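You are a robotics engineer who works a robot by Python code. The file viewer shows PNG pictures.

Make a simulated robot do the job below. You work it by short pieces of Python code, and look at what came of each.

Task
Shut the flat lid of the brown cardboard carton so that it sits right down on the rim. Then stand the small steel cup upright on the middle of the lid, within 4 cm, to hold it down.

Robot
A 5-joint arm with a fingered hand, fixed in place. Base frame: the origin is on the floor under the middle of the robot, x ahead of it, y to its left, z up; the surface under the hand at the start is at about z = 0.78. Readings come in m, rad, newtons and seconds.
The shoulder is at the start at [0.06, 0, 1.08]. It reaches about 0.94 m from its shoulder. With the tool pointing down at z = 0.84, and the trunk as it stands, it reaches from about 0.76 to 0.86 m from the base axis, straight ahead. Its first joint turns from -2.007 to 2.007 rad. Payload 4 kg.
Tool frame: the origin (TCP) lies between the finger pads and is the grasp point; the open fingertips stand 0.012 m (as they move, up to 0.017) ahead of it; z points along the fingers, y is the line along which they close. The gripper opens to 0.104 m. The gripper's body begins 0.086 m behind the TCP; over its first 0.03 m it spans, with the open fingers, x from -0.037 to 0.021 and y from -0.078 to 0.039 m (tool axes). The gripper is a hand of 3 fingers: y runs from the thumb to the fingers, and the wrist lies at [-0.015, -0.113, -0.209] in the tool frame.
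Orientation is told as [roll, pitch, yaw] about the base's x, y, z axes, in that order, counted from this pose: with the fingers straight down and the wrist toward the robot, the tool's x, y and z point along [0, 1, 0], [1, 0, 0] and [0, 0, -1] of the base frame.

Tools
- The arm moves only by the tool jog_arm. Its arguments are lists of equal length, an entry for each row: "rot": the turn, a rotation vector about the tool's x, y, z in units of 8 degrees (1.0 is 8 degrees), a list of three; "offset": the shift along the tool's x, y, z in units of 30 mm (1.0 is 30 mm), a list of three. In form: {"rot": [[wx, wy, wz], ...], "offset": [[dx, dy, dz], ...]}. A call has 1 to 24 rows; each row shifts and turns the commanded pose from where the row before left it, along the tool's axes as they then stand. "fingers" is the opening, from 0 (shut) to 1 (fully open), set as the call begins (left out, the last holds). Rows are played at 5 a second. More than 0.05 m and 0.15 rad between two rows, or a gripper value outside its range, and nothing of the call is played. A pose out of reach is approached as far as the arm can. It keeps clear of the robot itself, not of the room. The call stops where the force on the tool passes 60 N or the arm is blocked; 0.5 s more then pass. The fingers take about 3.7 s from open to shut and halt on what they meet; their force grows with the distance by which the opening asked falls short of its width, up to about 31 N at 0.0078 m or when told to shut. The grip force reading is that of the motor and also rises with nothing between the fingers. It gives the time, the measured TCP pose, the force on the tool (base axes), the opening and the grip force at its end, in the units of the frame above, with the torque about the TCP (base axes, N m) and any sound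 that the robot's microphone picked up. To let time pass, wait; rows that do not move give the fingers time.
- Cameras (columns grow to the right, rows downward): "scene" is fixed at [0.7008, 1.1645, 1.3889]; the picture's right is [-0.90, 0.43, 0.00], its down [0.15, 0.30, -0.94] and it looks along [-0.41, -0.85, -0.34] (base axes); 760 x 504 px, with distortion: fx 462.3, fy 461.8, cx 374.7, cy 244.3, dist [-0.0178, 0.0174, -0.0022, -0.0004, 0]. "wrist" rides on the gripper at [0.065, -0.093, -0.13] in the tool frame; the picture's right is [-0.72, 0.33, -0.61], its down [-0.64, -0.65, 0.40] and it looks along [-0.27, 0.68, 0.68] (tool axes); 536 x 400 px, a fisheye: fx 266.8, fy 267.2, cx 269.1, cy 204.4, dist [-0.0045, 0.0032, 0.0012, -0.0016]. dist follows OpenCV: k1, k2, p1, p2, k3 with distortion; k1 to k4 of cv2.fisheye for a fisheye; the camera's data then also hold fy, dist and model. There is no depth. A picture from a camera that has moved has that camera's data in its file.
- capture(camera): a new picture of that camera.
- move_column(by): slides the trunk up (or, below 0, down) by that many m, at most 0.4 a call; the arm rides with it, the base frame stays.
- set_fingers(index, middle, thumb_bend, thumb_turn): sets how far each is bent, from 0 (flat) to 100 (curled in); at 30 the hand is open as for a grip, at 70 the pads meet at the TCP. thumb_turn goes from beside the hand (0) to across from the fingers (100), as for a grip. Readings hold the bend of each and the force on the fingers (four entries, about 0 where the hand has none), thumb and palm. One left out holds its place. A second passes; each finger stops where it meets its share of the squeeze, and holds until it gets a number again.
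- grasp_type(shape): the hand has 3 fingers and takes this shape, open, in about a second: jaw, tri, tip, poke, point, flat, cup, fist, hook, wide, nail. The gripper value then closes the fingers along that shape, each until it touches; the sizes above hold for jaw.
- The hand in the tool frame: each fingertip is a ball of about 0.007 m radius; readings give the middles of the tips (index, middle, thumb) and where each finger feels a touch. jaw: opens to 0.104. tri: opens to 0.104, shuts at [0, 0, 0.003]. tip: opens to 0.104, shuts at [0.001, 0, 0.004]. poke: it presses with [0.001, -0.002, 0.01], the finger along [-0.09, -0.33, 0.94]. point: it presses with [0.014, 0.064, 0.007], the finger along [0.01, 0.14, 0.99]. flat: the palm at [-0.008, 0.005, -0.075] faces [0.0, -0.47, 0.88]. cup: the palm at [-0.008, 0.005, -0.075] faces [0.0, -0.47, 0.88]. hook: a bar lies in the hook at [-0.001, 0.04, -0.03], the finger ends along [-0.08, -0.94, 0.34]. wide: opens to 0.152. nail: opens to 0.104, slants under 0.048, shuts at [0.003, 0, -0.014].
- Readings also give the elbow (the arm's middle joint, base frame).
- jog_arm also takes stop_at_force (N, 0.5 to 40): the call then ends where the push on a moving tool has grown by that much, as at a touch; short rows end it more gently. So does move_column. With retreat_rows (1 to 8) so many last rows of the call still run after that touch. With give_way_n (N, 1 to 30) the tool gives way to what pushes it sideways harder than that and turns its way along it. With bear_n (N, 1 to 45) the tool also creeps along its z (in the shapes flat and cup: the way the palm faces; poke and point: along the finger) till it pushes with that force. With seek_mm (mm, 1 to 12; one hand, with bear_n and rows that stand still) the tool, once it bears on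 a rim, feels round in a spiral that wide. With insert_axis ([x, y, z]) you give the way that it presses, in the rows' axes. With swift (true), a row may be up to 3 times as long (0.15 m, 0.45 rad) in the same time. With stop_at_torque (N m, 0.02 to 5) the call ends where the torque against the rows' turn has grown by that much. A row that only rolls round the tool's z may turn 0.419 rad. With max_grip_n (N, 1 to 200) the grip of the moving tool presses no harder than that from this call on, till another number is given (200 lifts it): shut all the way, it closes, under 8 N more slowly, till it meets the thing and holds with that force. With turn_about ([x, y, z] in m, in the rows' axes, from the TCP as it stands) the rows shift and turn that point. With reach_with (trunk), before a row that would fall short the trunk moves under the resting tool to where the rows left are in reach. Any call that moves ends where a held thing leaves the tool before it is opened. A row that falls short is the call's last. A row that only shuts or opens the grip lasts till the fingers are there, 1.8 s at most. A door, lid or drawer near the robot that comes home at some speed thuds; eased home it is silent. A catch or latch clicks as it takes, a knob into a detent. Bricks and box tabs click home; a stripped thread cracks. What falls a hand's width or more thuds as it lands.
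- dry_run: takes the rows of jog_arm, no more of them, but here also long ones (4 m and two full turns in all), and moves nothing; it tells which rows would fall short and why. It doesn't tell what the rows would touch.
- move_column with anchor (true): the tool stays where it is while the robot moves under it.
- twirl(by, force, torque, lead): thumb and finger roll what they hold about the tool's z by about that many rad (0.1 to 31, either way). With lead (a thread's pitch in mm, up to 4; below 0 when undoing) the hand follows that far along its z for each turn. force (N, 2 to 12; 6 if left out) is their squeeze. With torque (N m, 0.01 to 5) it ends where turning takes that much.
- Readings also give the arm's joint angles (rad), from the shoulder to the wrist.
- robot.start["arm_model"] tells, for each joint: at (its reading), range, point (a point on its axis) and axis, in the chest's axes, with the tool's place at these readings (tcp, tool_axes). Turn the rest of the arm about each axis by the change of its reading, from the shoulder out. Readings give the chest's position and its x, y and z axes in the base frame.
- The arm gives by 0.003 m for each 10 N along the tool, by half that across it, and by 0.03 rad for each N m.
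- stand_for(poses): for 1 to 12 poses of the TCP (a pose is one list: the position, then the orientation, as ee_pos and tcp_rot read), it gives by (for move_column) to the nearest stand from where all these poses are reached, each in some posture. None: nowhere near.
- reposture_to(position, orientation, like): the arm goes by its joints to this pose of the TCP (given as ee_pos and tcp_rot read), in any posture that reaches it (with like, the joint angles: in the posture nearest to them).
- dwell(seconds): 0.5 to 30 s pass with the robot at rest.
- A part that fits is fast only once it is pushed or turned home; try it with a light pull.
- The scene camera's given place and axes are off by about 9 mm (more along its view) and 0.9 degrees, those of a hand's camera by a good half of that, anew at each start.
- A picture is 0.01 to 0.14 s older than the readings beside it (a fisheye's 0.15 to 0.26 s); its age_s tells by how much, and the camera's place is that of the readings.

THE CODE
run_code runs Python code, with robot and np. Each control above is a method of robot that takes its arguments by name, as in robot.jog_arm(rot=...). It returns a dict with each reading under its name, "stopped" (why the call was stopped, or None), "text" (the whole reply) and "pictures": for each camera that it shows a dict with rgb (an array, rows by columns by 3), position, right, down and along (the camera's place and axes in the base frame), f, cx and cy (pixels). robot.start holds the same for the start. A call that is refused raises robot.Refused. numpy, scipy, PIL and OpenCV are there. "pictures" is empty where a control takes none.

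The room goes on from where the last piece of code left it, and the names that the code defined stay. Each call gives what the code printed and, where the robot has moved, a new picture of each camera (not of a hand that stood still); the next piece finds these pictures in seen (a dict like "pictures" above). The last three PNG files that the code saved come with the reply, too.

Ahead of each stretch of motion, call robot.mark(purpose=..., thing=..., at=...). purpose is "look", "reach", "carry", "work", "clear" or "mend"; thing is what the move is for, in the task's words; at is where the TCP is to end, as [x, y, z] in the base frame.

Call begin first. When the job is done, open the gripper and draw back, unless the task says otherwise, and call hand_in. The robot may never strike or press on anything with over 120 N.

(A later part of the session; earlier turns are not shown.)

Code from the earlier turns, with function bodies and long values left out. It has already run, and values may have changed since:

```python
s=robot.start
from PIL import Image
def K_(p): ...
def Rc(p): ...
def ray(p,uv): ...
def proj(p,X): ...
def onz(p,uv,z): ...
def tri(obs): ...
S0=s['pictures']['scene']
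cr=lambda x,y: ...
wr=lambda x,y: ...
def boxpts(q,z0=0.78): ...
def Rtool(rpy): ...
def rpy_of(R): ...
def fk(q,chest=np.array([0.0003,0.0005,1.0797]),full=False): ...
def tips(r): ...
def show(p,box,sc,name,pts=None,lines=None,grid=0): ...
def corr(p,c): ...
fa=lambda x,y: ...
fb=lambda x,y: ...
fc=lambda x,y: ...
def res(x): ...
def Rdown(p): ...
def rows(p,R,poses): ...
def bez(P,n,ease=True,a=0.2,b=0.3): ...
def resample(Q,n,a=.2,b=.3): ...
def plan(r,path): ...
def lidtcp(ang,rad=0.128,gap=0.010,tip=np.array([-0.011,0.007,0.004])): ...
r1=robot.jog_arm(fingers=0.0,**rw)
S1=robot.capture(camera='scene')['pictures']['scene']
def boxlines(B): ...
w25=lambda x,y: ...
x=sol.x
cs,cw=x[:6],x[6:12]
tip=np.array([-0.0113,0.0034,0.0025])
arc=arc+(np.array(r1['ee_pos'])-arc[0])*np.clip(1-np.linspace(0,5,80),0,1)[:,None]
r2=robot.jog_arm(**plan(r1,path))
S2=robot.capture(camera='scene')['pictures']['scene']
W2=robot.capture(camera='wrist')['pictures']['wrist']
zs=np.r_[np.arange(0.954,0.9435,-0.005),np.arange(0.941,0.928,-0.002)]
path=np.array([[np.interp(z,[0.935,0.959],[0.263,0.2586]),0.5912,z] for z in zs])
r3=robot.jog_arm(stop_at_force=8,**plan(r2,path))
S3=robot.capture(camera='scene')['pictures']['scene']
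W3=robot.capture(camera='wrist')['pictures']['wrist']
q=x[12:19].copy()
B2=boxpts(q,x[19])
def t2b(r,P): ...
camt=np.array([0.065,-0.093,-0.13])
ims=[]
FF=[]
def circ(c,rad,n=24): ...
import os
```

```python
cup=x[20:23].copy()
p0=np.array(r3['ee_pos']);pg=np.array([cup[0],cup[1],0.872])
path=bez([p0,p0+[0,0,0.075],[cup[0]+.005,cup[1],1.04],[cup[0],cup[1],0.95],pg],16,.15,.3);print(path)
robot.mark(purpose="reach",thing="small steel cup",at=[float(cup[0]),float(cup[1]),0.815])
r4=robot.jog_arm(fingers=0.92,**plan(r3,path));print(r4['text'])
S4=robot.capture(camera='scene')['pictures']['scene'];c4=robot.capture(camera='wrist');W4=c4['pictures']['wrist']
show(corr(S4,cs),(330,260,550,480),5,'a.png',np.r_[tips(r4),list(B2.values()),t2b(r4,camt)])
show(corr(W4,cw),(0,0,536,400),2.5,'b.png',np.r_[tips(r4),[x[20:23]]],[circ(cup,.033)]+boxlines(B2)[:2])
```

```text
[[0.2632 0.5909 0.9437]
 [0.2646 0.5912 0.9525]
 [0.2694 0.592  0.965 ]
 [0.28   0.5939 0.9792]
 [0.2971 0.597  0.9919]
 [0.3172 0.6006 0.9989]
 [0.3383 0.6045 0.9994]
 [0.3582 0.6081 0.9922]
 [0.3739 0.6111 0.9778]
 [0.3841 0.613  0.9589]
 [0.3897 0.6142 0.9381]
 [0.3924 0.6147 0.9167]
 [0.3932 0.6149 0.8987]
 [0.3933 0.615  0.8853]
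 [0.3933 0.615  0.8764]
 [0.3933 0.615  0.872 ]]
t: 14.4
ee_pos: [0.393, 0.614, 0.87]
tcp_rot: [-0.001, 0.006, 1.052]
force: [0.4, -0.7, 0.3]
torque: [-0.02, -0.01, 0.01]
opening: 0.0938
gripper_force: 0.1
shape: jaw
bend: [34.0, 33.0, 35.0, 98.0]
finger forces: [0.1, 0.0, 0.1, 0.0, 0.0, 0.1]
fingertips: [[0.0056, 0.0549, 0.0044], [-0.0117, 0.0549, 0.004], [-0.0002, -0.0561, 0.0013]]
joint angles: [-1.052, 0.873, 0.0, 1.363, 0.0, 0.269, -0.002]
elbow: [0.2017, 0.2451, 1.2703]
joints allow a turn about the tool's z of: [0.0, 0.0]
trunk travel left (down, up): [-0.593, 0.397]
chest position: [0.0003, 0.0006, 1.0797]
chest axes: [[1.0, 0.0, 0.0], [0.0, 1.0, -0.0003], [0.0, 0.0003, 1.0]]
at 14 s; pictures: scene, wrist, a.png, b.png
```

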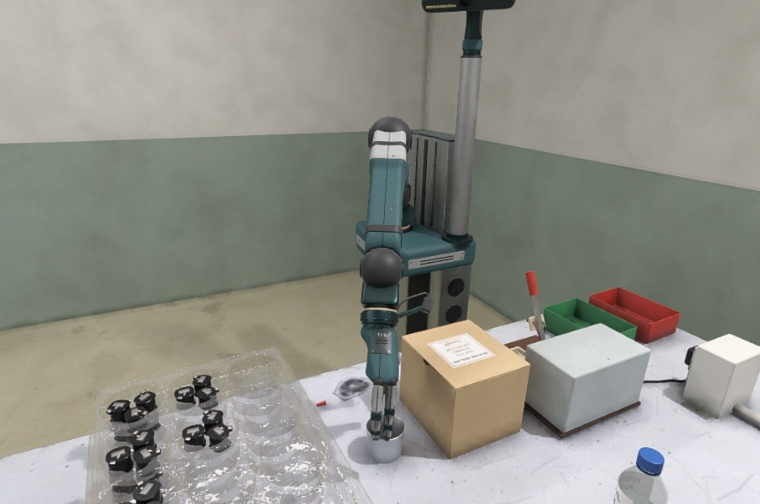

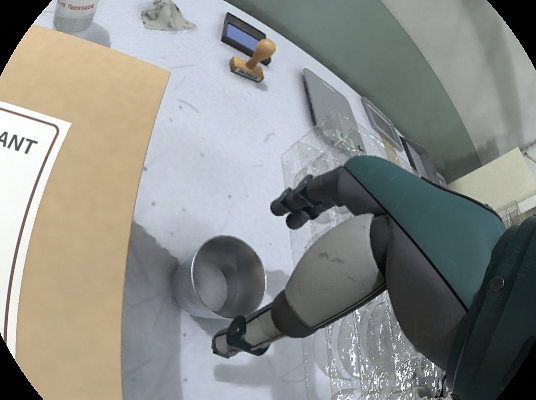

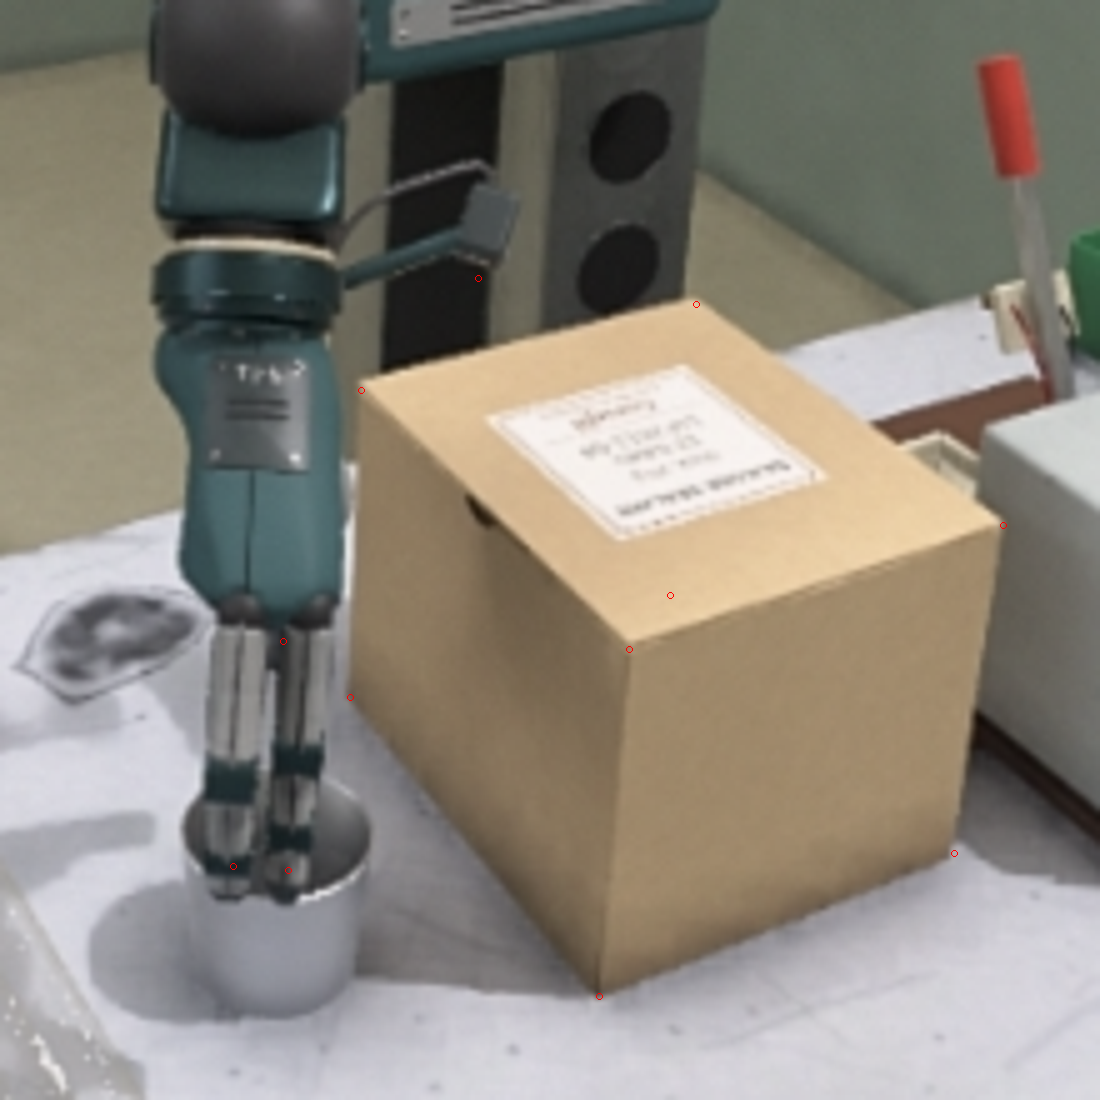

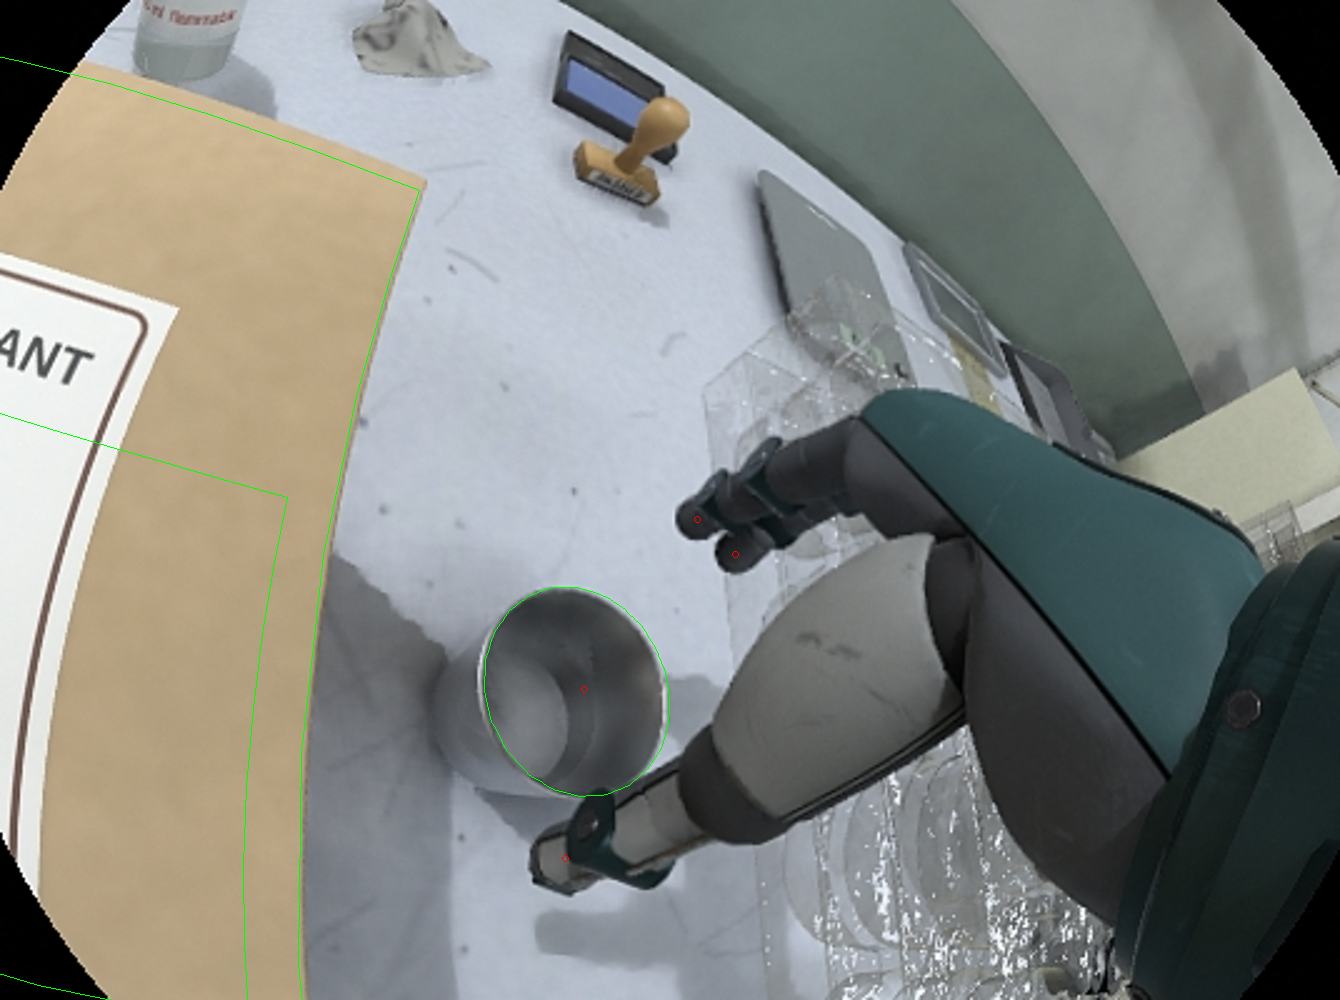

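```python
pg=np.array([0.3908,0.6153,0.8155]);p0=np.array(r4['ee_pos'])
path=bez([p0,[pg[0],pg[1],0.85],pg],6,.25,.45)
r5=robot.jog_arm(**plan(r4,path));print(r5['text'])
if r5['stopped'] is None and np.linalg.norm(r5['force'])<3:
    r6=robot.jog_arm(rot=[[0,0,0]],offset=[[0,0,0]],fingers=0.0,max_grip_n=12);print(r6['text'])
    S6=robot.capture(camera='scene')['pictures']['scene'];c6=robot.capture(camera='wrist');W6=c6['pictures']['wrist'];print(c6['text'])
    show(corr(S6,cs),(330,260,550,480),5,'a.png',np.r_[tips(r6),t2b(r6,camt)])
    show(corr(W6,cw),(0,0,536,400),2.5,'b.png',np.r_[tips(r6),[x[20:23]]],[circ(cup,.033)])
```

```text
t: 16.1
ee_pos: [0.3913, 0.6153, 0.817]
tcp_rot: [0.001, 0.0, 1.054]
force: [0.3, -0.3, 0.3]
torque: [0.03, -0.03, 0.01]
opening: 0.0938
gripper_force: 0.2
shape: jaw
bend: [34.0, 33.0, 35.0, 98.0]
finger forces: [0.1, 0.1, 0.1, 0.0, 0.1, 0.1]
fingertips: [[0.0056, 0.0549, 0.0044], [-0.0117, 0.0549, 0.004], [-0.0002, -0.0561, 0.0013]]
joint angles: [-1.054, 0.967, 0.0, 1.356, 0.0, 0.171, 0.002]
elbow: [0.205, 0.2615, 1.2412]
joints allow a turn about the tool's z of: [0.0, 0.0]
trunk travel left (down, up): [-0.593, 0.397]
chest position: [0.0003, 0.0006, 1.0797]
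chest axes: [[1.0, 0.0, 0.0], [0.0, 1.0, -0.0003], [0.0, 0.0003, 1.0]]
t: 18.6
ee_pos: [0.3927, 0.6154, 0.8158]
tcp_rot: [0.001, -0.002, 1.054]
force: [0.0, -0.6, 0.0]
mean force: [-0.12, 0.08, 0.1]
torque: [0.03, 0.0, 0.0]
opening: 0.0526
gripper_force: 11.7
shape: jaw
bend: [50.0, 51.0, 50.0, 100.0]
finger forces: [7.7, 3.7, 0.1, 0.0, 11.7, 0.0]
fingertips: [[0.0068, 0.0323, 0.0047], [-0.011, 0.032, 0.0036], [0.0001, -0.0367, 0.0024]]
touch: [[0.0056, 0.0277, 0.0035], [-0.0095, 0.0273, 0.0027], [0.0003, -0.0319, 0.0014]]
joint angles: [-1.054, 0.967, 0.0, 1.36, 0.0, 0.168, 0.002]
elbow: [0.2075, 0.2602, 1.2437]
joints allow a turn about the tool's z of: [0.0, 0.0]
trunk travel left (down, up): [-0.593, 0.397]
chest position: [0.0003, 0.0006, 1.0797]
chest axes: [[1.0, 0.0, 0.0], [0.0, 1.0, -0.0003], [0.0, 0.0003, 1.0]]
taken
at 19 s; pictures: scene, wrist, a.png, b.png
```

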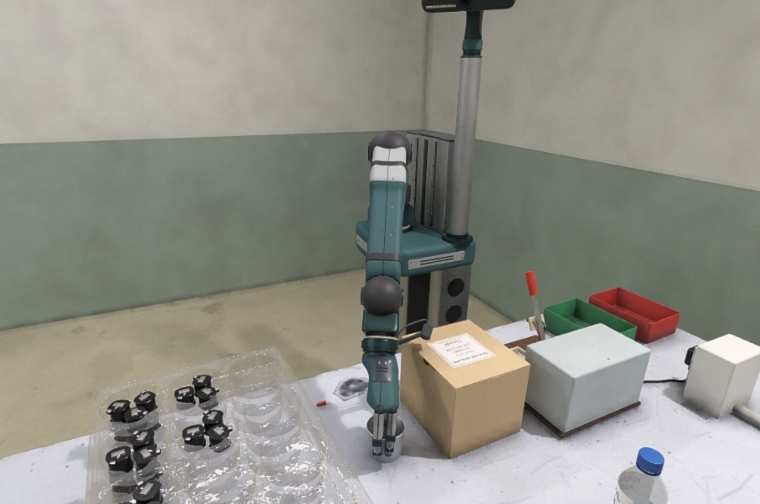

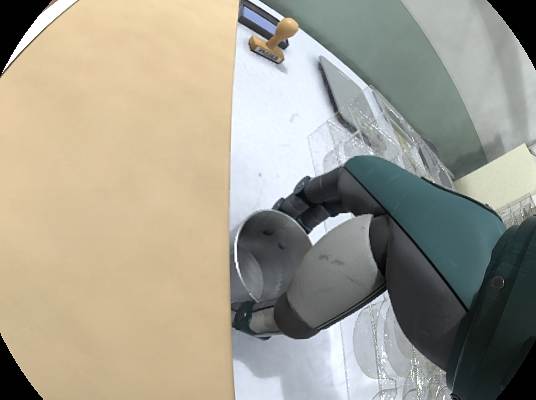

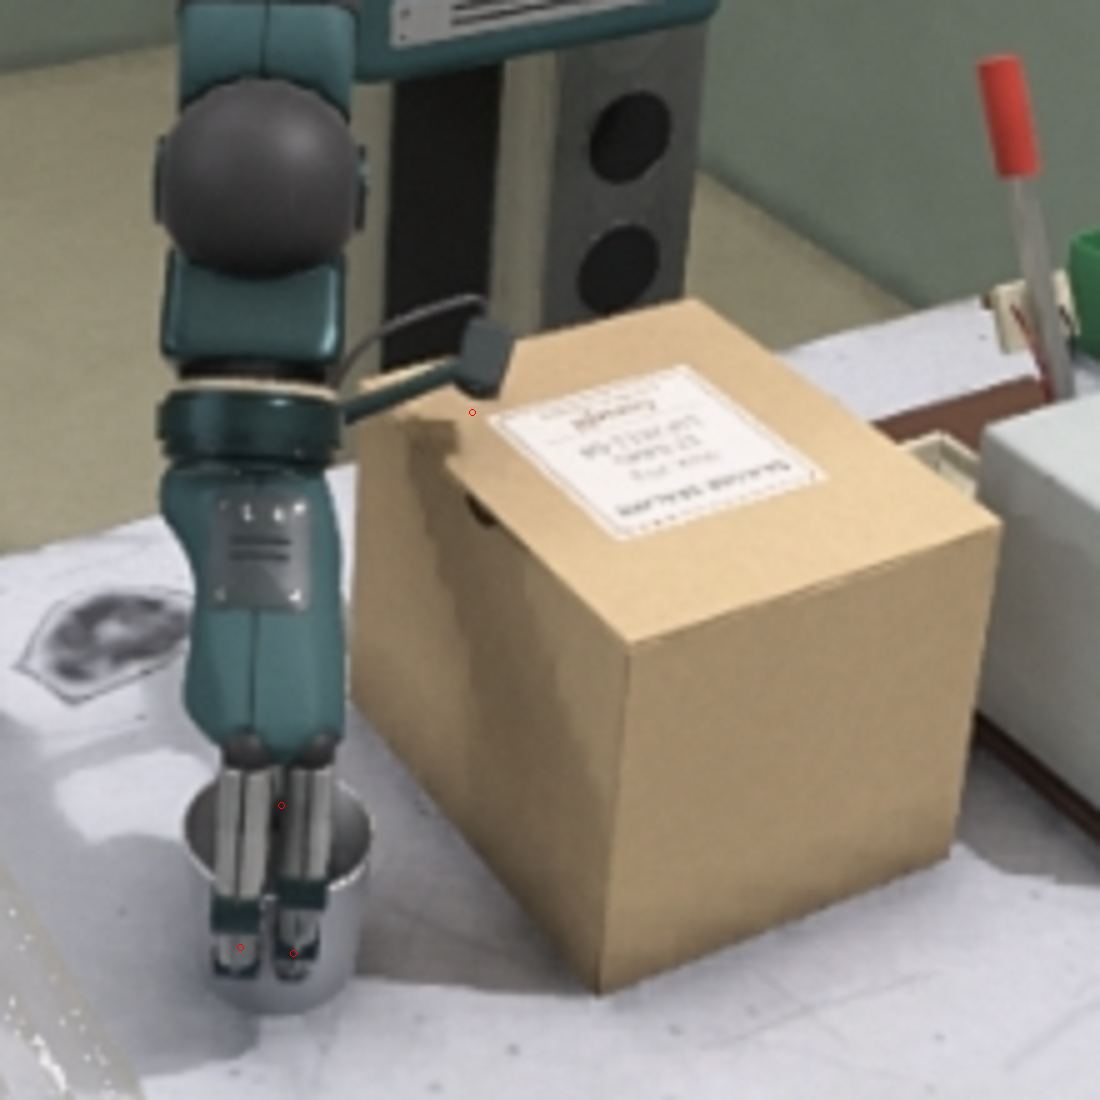

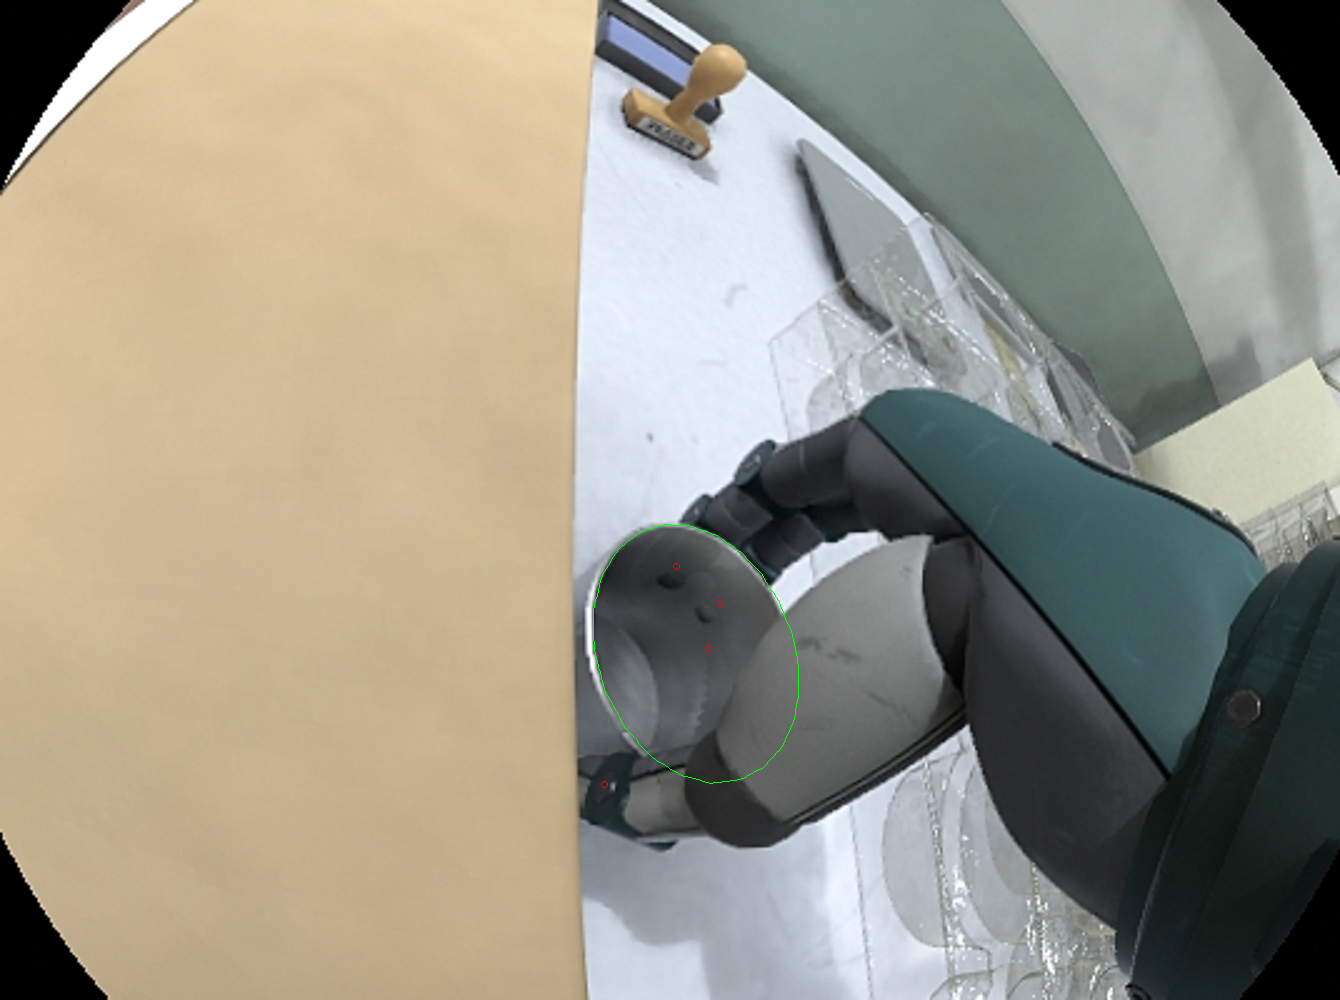

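```python
p0=np.array(r6['ee_pos']);pt=np.array([0.221,0.594,0.976])
path=bez([p0,p0+[0,0,0.13],[0.405,0.617,1.07],[0.221,0.594,1.07],pt],19,.2,.3);print(path)
assert all(p[2]>0.99 for p in path if 0.24<p[0]<0.35)
robot.mark(purpose="carry",thing="small steel cup",at=[0.221,0.594,0.962])
r7=robot.jog_arm(**plan(r6,path));print(r7['text'])
S7=robot.capture(camera='scene')['pictures']['scene'];W7=robot.capture(camera='wrist')['pictures']['wrist']
cup_t=Rtool(r6['tcp_rot']).T@(cup-np.array(r6['ee_pos']))
show(corr(S7,cs),(370,240,550,420),6,'a.png',np.r_[tips(r7)])
show(corr(W7,cw),(0,0,536,400),2.5,'b.png',np.r_[tips(r7),[[0.22,0.592,0.926]]],[circ(t2b(r7,cup_t)[0],.033)])
```

```text
[[0.3927 0.6154 0.8207]
 [0.3927 0.6154 0.8302]
 [0.3928 0.6154 0.8442]
 [0.3927 0.6154 0.8629]
 [0.3921 0.6153 0.8861]
 [0.3902 0.6151 0.9122]
 [0.3863 0.6146 0.938 ]
 [0.3796 0.6138 0.9632]
 [0.369  0.6125 0.987 ]
 [0.3537 0.6106 1.0079]
 [0.3335 0.608  1.0242]
 [0.3095 0.6051 1.0338]
 [0.2838 0.6018 1.036 ]
 [0.2587 0.5987 1.0301]
 [0.2393 0.5963 1.0178]
 [0.2278 0.5948 1.0033]
 [0.2227 0.5942 0.9902]
 [0.2212 0.594  0.9809]
 [0.221  0.594  0.976 ]]
t: 22.7
ee_pos: [0.2209, 0.5954, 0.9783]
tcp_rot: [0.005, 0.0, 1.28]
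force: [-0.1, -0.4, -0.7]
torque: [0.0, 0.02, 0.01]
opening: 0.0526
gripper_force: 11.4
shape: jaw
bend: [50.0, 51.0, 50.0, 99.0]
finger forces: [8.4, 3.9, 0.0, 0.0, 11.8, 0.0]
fingertips: [[0.0045, 0.0331, 0.0035], [-0.011, 0.032, 0.0036], [0.0009, -0.037, 0.0026]]
touch: [[0.0044, 0.0282, 0.0026], [-0.0092, 0.027, 0.003], [0.0008, -0.0321, 0.0022]]
joint angles: [-1.283, 0.487, 0.0, 1.702, 0.0, 0.309, 0.007]
elbow: [0.1132, 0.1803, 1.3624]
joints allow a turn about the tool's z of: [0.0, 0.0]
trunk travel left (down, up): [-0.593, 0.397]
chest position: [0.0003, 0.0007, 1.0797]
chest axes: [[1.0, 0.0, 0.0], [0.0, 1.0, -0.0004], [0.0, 0.0004, 1.0]]
at 23 s; pictures: scene, wrist, a.png, b.png
```

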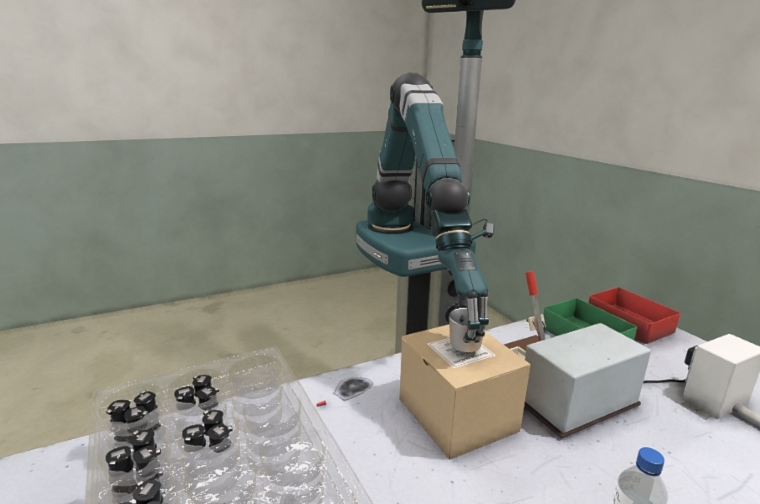

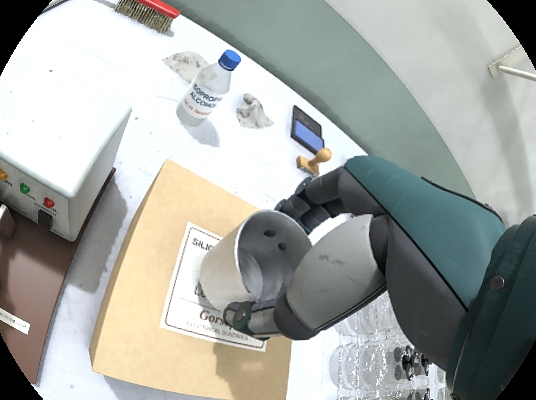

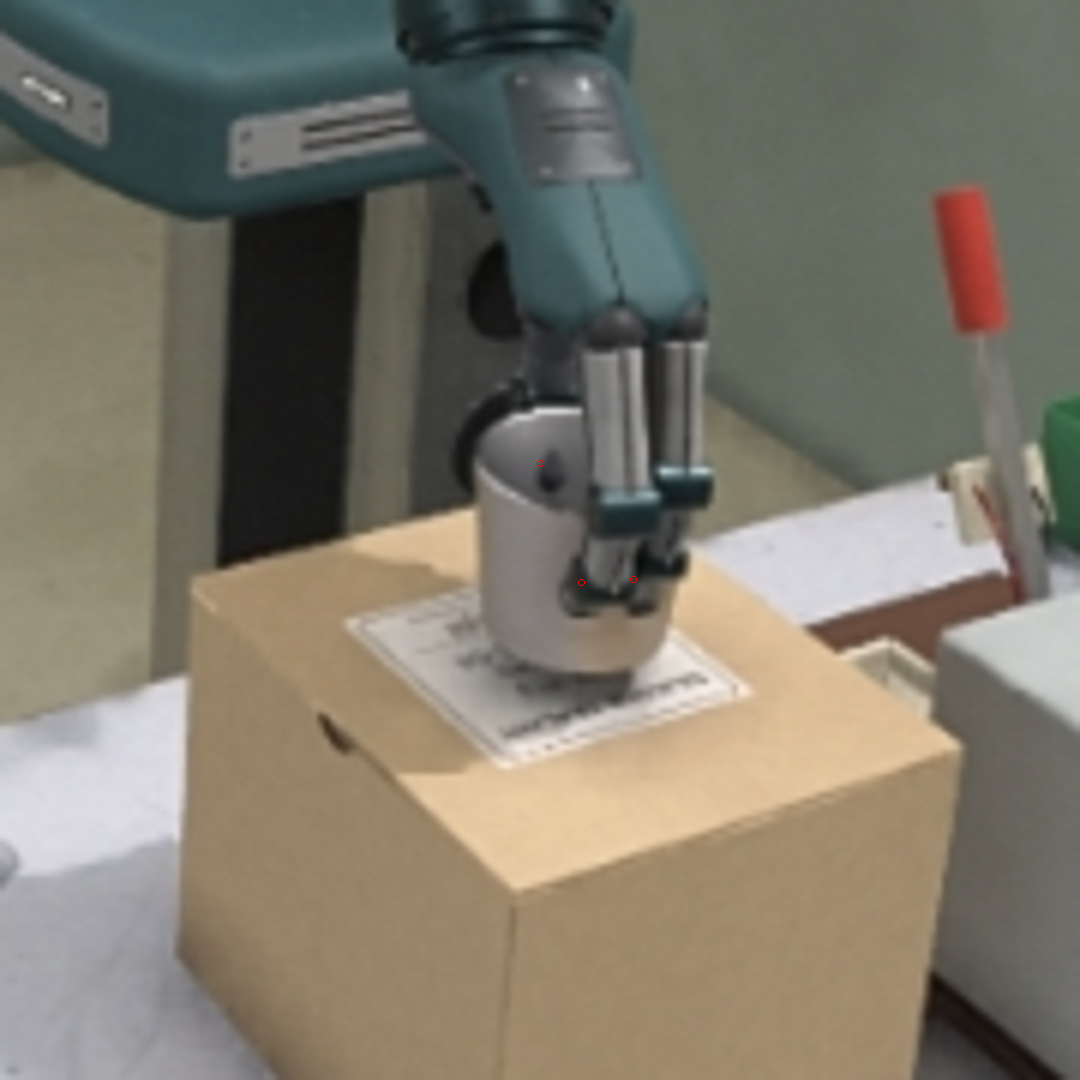

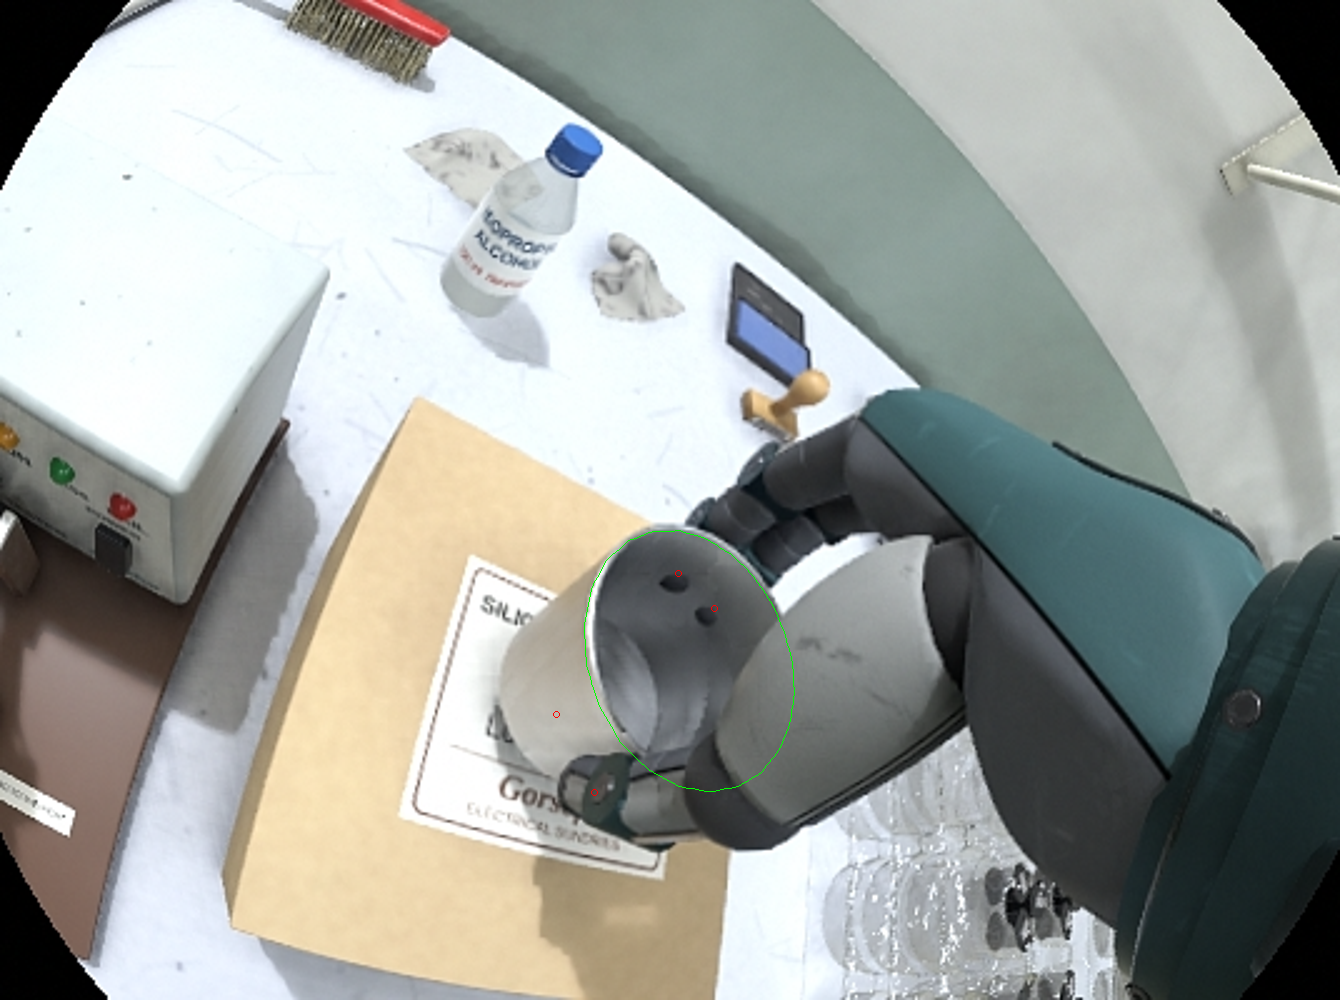

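```python
d=[.004,.004,.003]+[.002]*6
r8=robot.jog_arm(rot=[[0,0,0]]*len(d),offset=[[0,0,v/.03] for v in d],stop_at_force=2.5);print(r8['text'])
S8=robot.capture(camera='scene')['pictures']['scene']
show(corr(S8,cs),(370,240,550,420),6,'a.png',None,[circ([0.22,0.592,0.926],.03)])
```

```text
t: 24.5
ee_pos: [0.2197, 0.5936, 0.9638]
tcp_rot: [0.005, 0.0, 1.28]
force: [-0.4, -0.1, 0.5]
torque: [0.0, 0.01, 0.01]
opening: 0.0531
gripper_force: 12.4
shape: jaw
bend: [50.0, 51.0, 49.0, 100.0]
finger forces: [7.5, 4.6, 0.0, 0.0, 11.8, 0.0]
fingertips: [[0.0059, 0.0327, 0.0044], [-0.011, 0.032, 0.0036], [-0.0011, -0.0378, 0.0036]]
touch: [[0.0053, 0.0286, 0.0037], [-0.0085, 0.0274, 0.0026], [-0.0002, -0.0321, 0.0023]]
joint angles: [-1.285, 0.508, 0.0, 1.716, 0.0, 0.272, 0.009]
elbow: [0.1164, 0.1916, 1.3595]
joints allow a turn about the tool's z of: [0.0, 0.0]
trunk travel left (down, up): [-0.593, 0.397]
chest position: [0.0003, 0.0005, 1.0797]
chest axes: [[1.0, 0.0, 0.0], [0.0, 1.0, -0.0002], [0.0, 0.0002, 1.0]]
stopped in row 6: the force on the tool changed by as much as was asked; the commanded pose now lies on the row's line, as far along as the tool got
at 24 s; pictures: scene, wrist, a.png
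```

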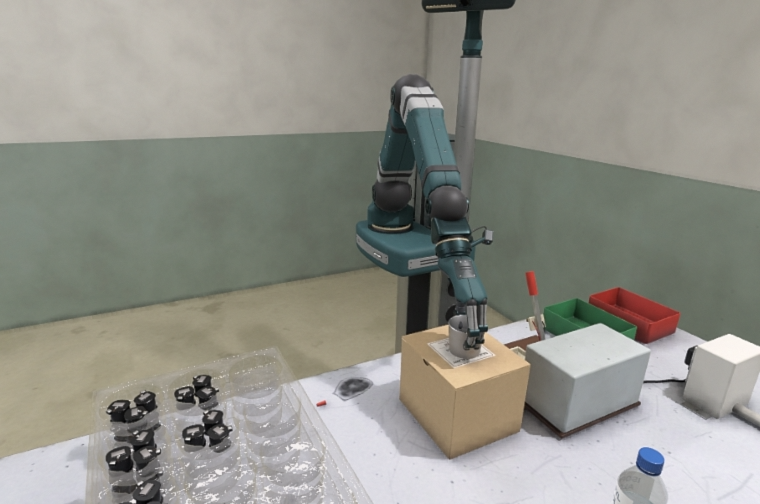

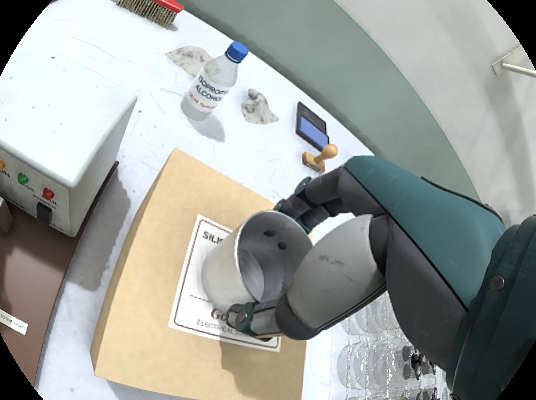

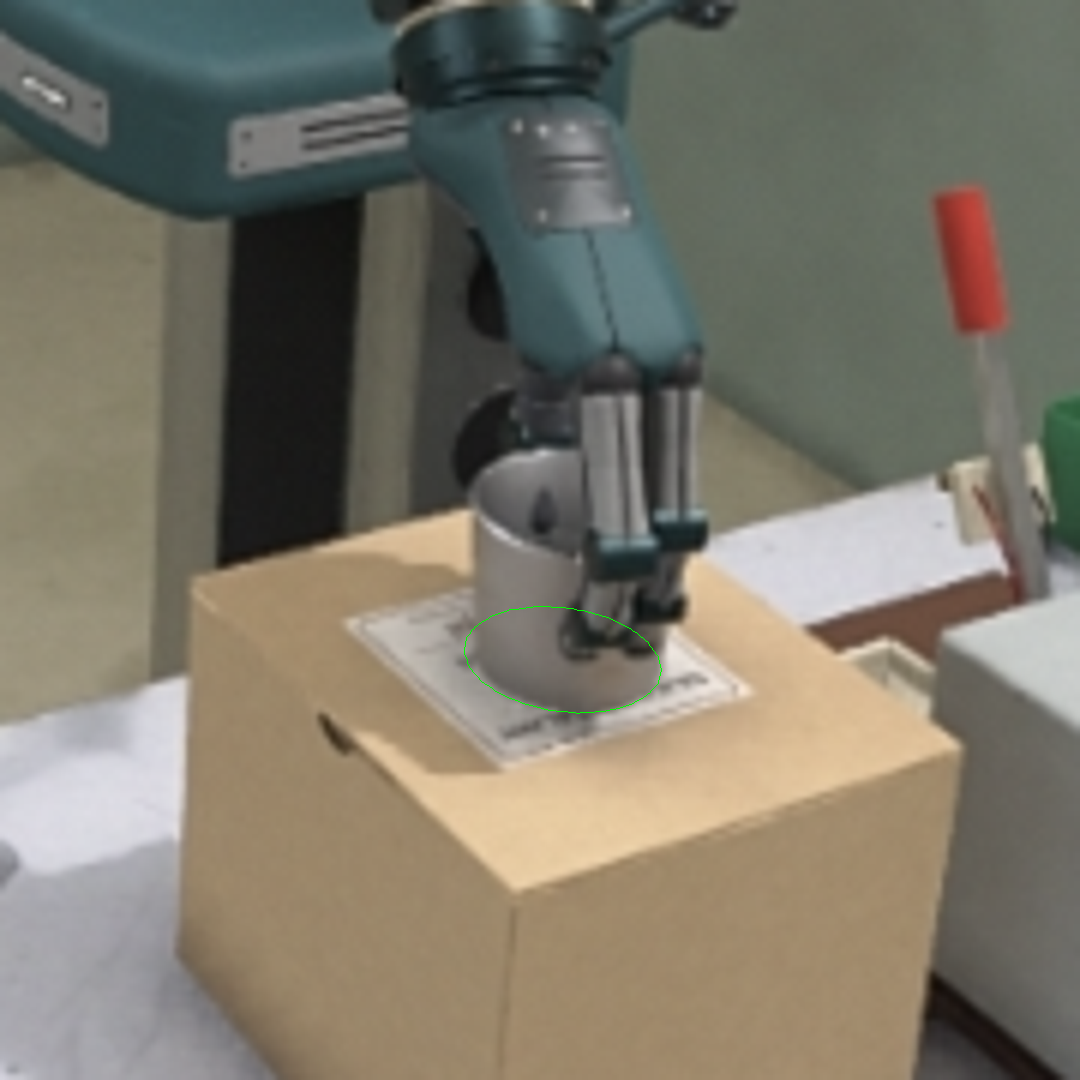

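```python
robot.mark(purpose="clear",thing="small steel cup",at=[0.22,0.594,1.104])
r9=robot.jog_arm(rot=[[0,0,0]],offset=[[0,0,0]],fingers=0.95);print(r9['text'])
if r9['opening']>0.082:
    d=[.005,.012,.02,.026,.028,.024,.017,.008]
    r10=robot.jog_arm(rot=[[0,0,0]]*len(d),offset=[[0,0,-v/.03] for v in d]);print(r10['text'])
S9=robot.capture(camera='scene')['pictures']['scene'];W9=robot.capture(camera='wrist')['pictures']['wrist']
show(corr(S9,cs),(380,280,550,470),6,'a.png')
show(corr(W9,cw),(0,0,536,400),2.5,'b.png',[B2[k]+[0,0,.003] for k in ('A1','B1','C1','D1')],[circ([0.22,0.592,0.981],.033)])
```

```text
t: 25.8
ee_pos: [0.2196, 0.5937, 0.9635]
tcp_rot: [0.005, 0.0, 1.28]
force: [0.7, 0.0, 0.5]
mean force: [-0.07, -0.14, 0.37]
torque: [-0.02, 0.05, -0.01]
opening: 0.095
gripper_force: 0.0
shape: jaw
bend: [33.0, 32.0, 34.0, 98.0]
finger forces: [0.1, 0.0, 0.0, 0.1, 0.0, 0.0]
fingertips: [[0.0056, 0.056, 0.004], [-0.0107, 0.0575, 0.0044], [0.0004, -0.0575, 0.0019]]
joint angles: [-1.285, 0.508, 0.0, 1.716, 0.0, 0.272, 0.009]
elbow: [0.1158, 0.192, 1.3591]
joints allow a turn about the tool's z of: [0.0, 0.0]
trunk travel left (down, up): [-0.593, 0.397]
chest position: [0.0003, 0.0006, 1.0797]
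chest axes: [[1.0, 0.0, 0.0], [0.0, 1.0, -0.0002], [0.0, 0.0002, 1.0]]
t: 27.7
ee_pos: [0.2175, 0.592, 1.104]
tcp_rot: [0.005, -0.001, 1.278]
force: [-0.3, -0.2, 0.7]
torque: [0.0, 0.05, 0.01]
opening: 0.095
gripper_force: 0.0
shape: jaw
bend: [33.0, 32.0, 34.0, 98.0]
finger forces: [0.1, 0.1, 0.0, 0.0, 0.0, 0.1]
fingertips: [[0.0056, 0.056, 0.004], [-0.0107, 0.0575, 0.0044], [0.0004, -0.0575, 0.0019]]
joint angles: [-1.286, 0.347, 0.0, 1.532, 0.0, 0.616, 0.01]
elbow: [0.1, 0.1453, 1.3863]
joints allow a turn about the tool's z of: [0.0, 0.0]
trunk travel left (down, up): [-0.593, 0.397]
chest position: [0.0003, 0.0005, 1.0797]
chest axes: [[1.0, 0.0, 0.0], [0.0, 1.0, -0.0001], [0.0, 0.0001, 1.0]]
at 28 s; pictures: scene, wrist, a.png, b.png
```

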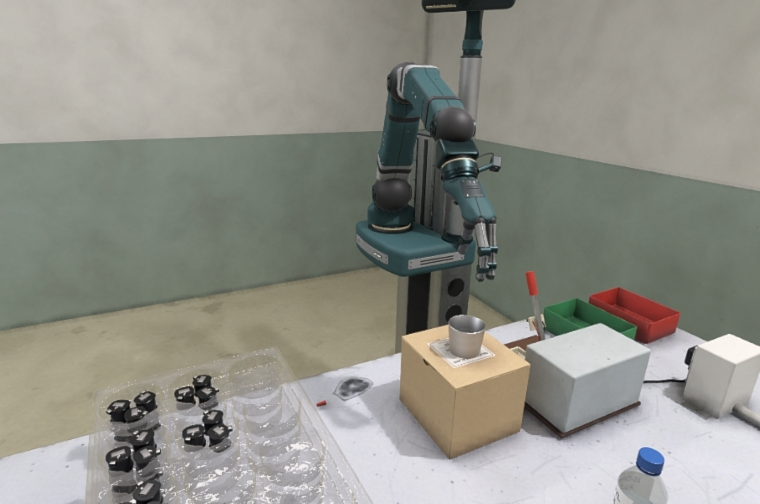

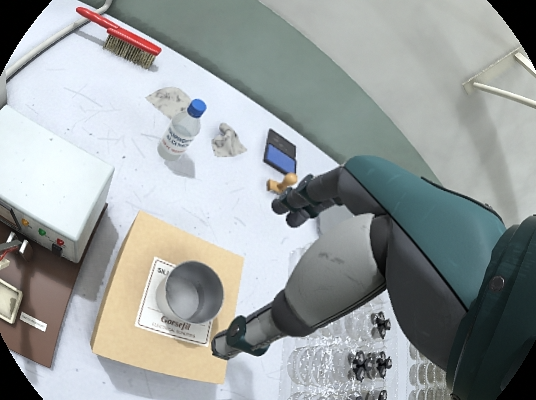

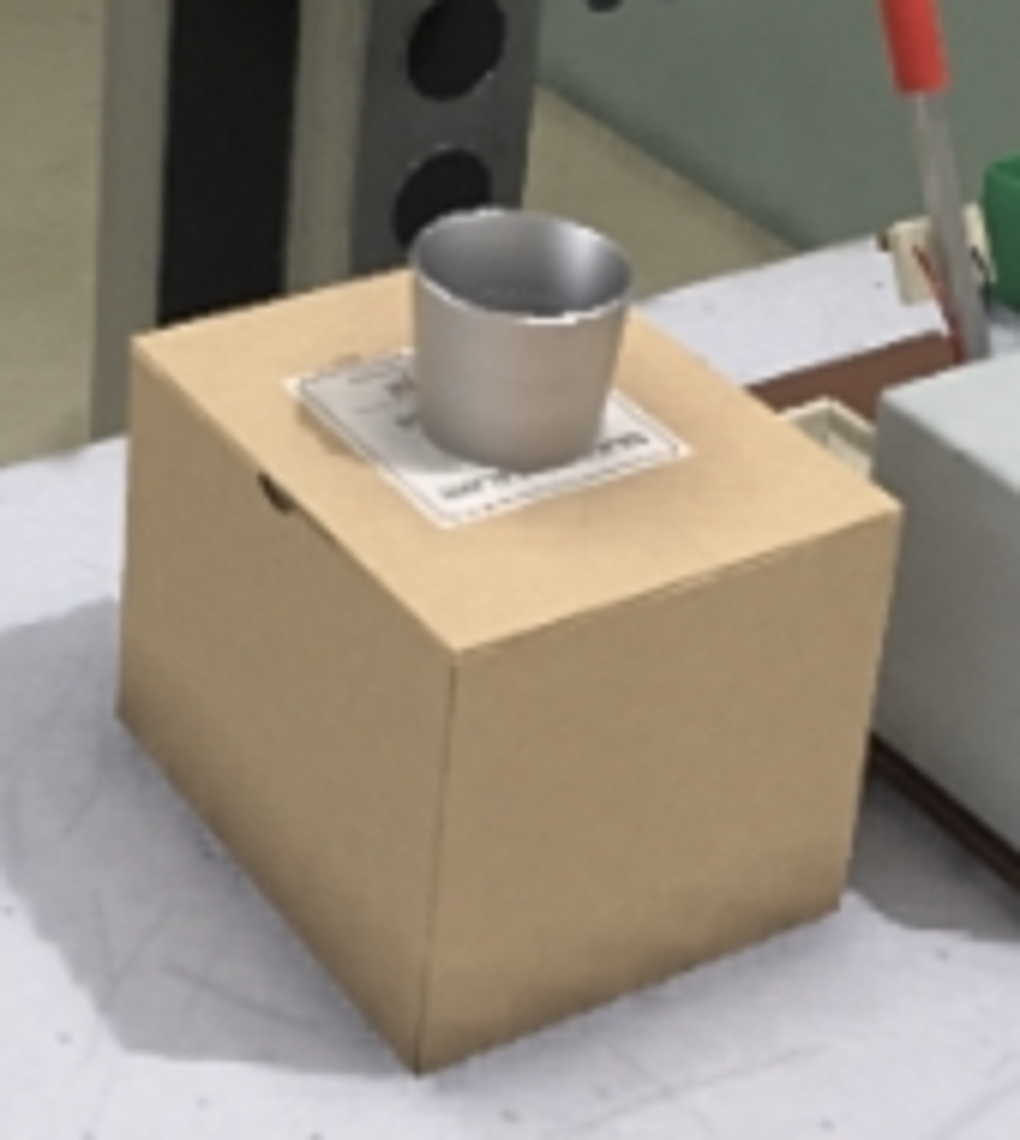

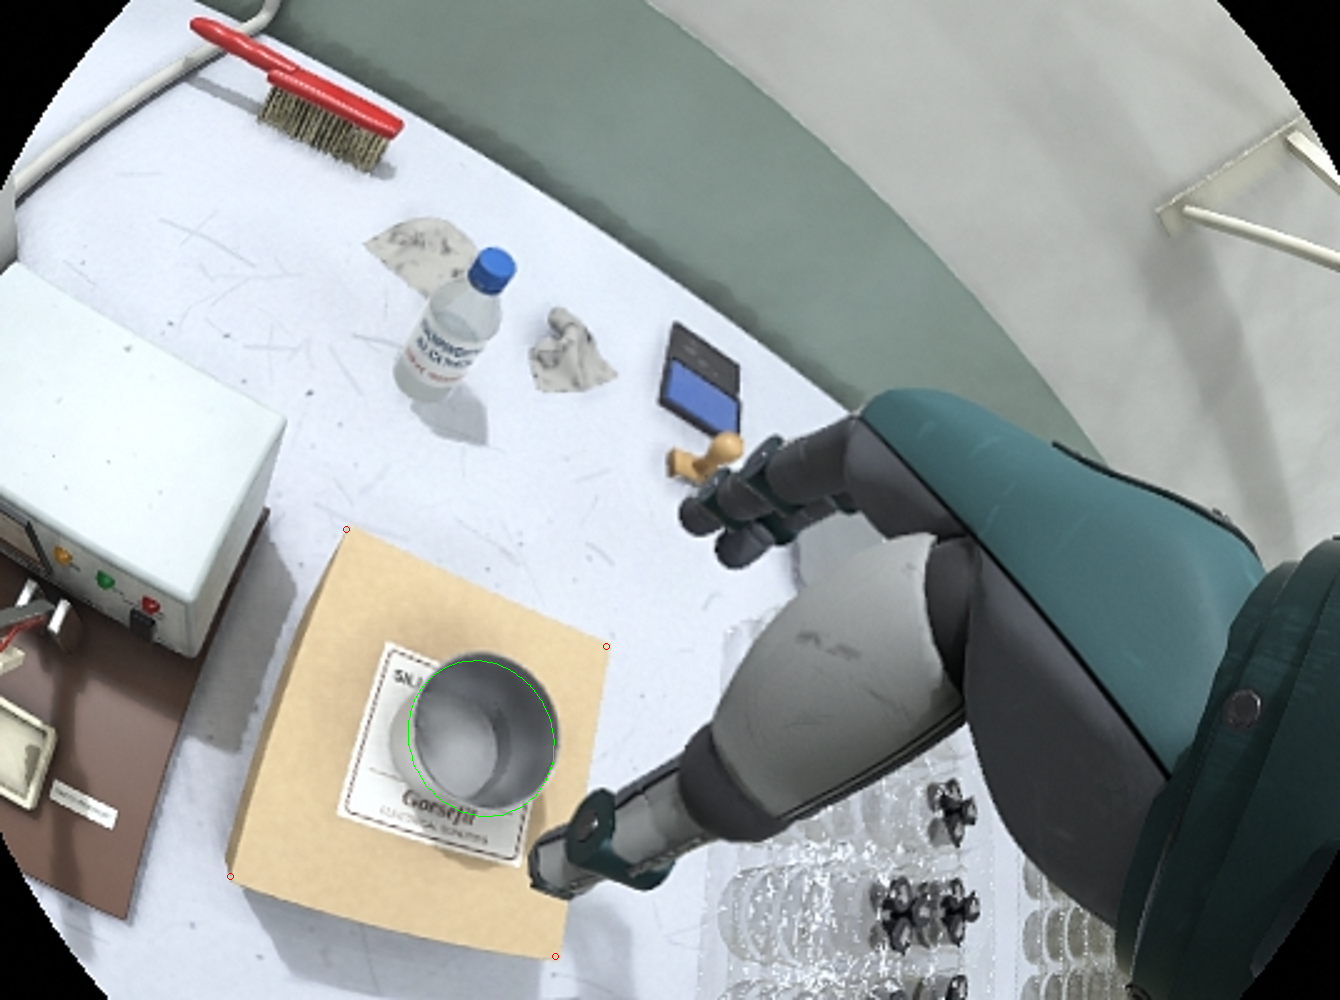

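Request:
hand_in()

```text
Handed in.
```

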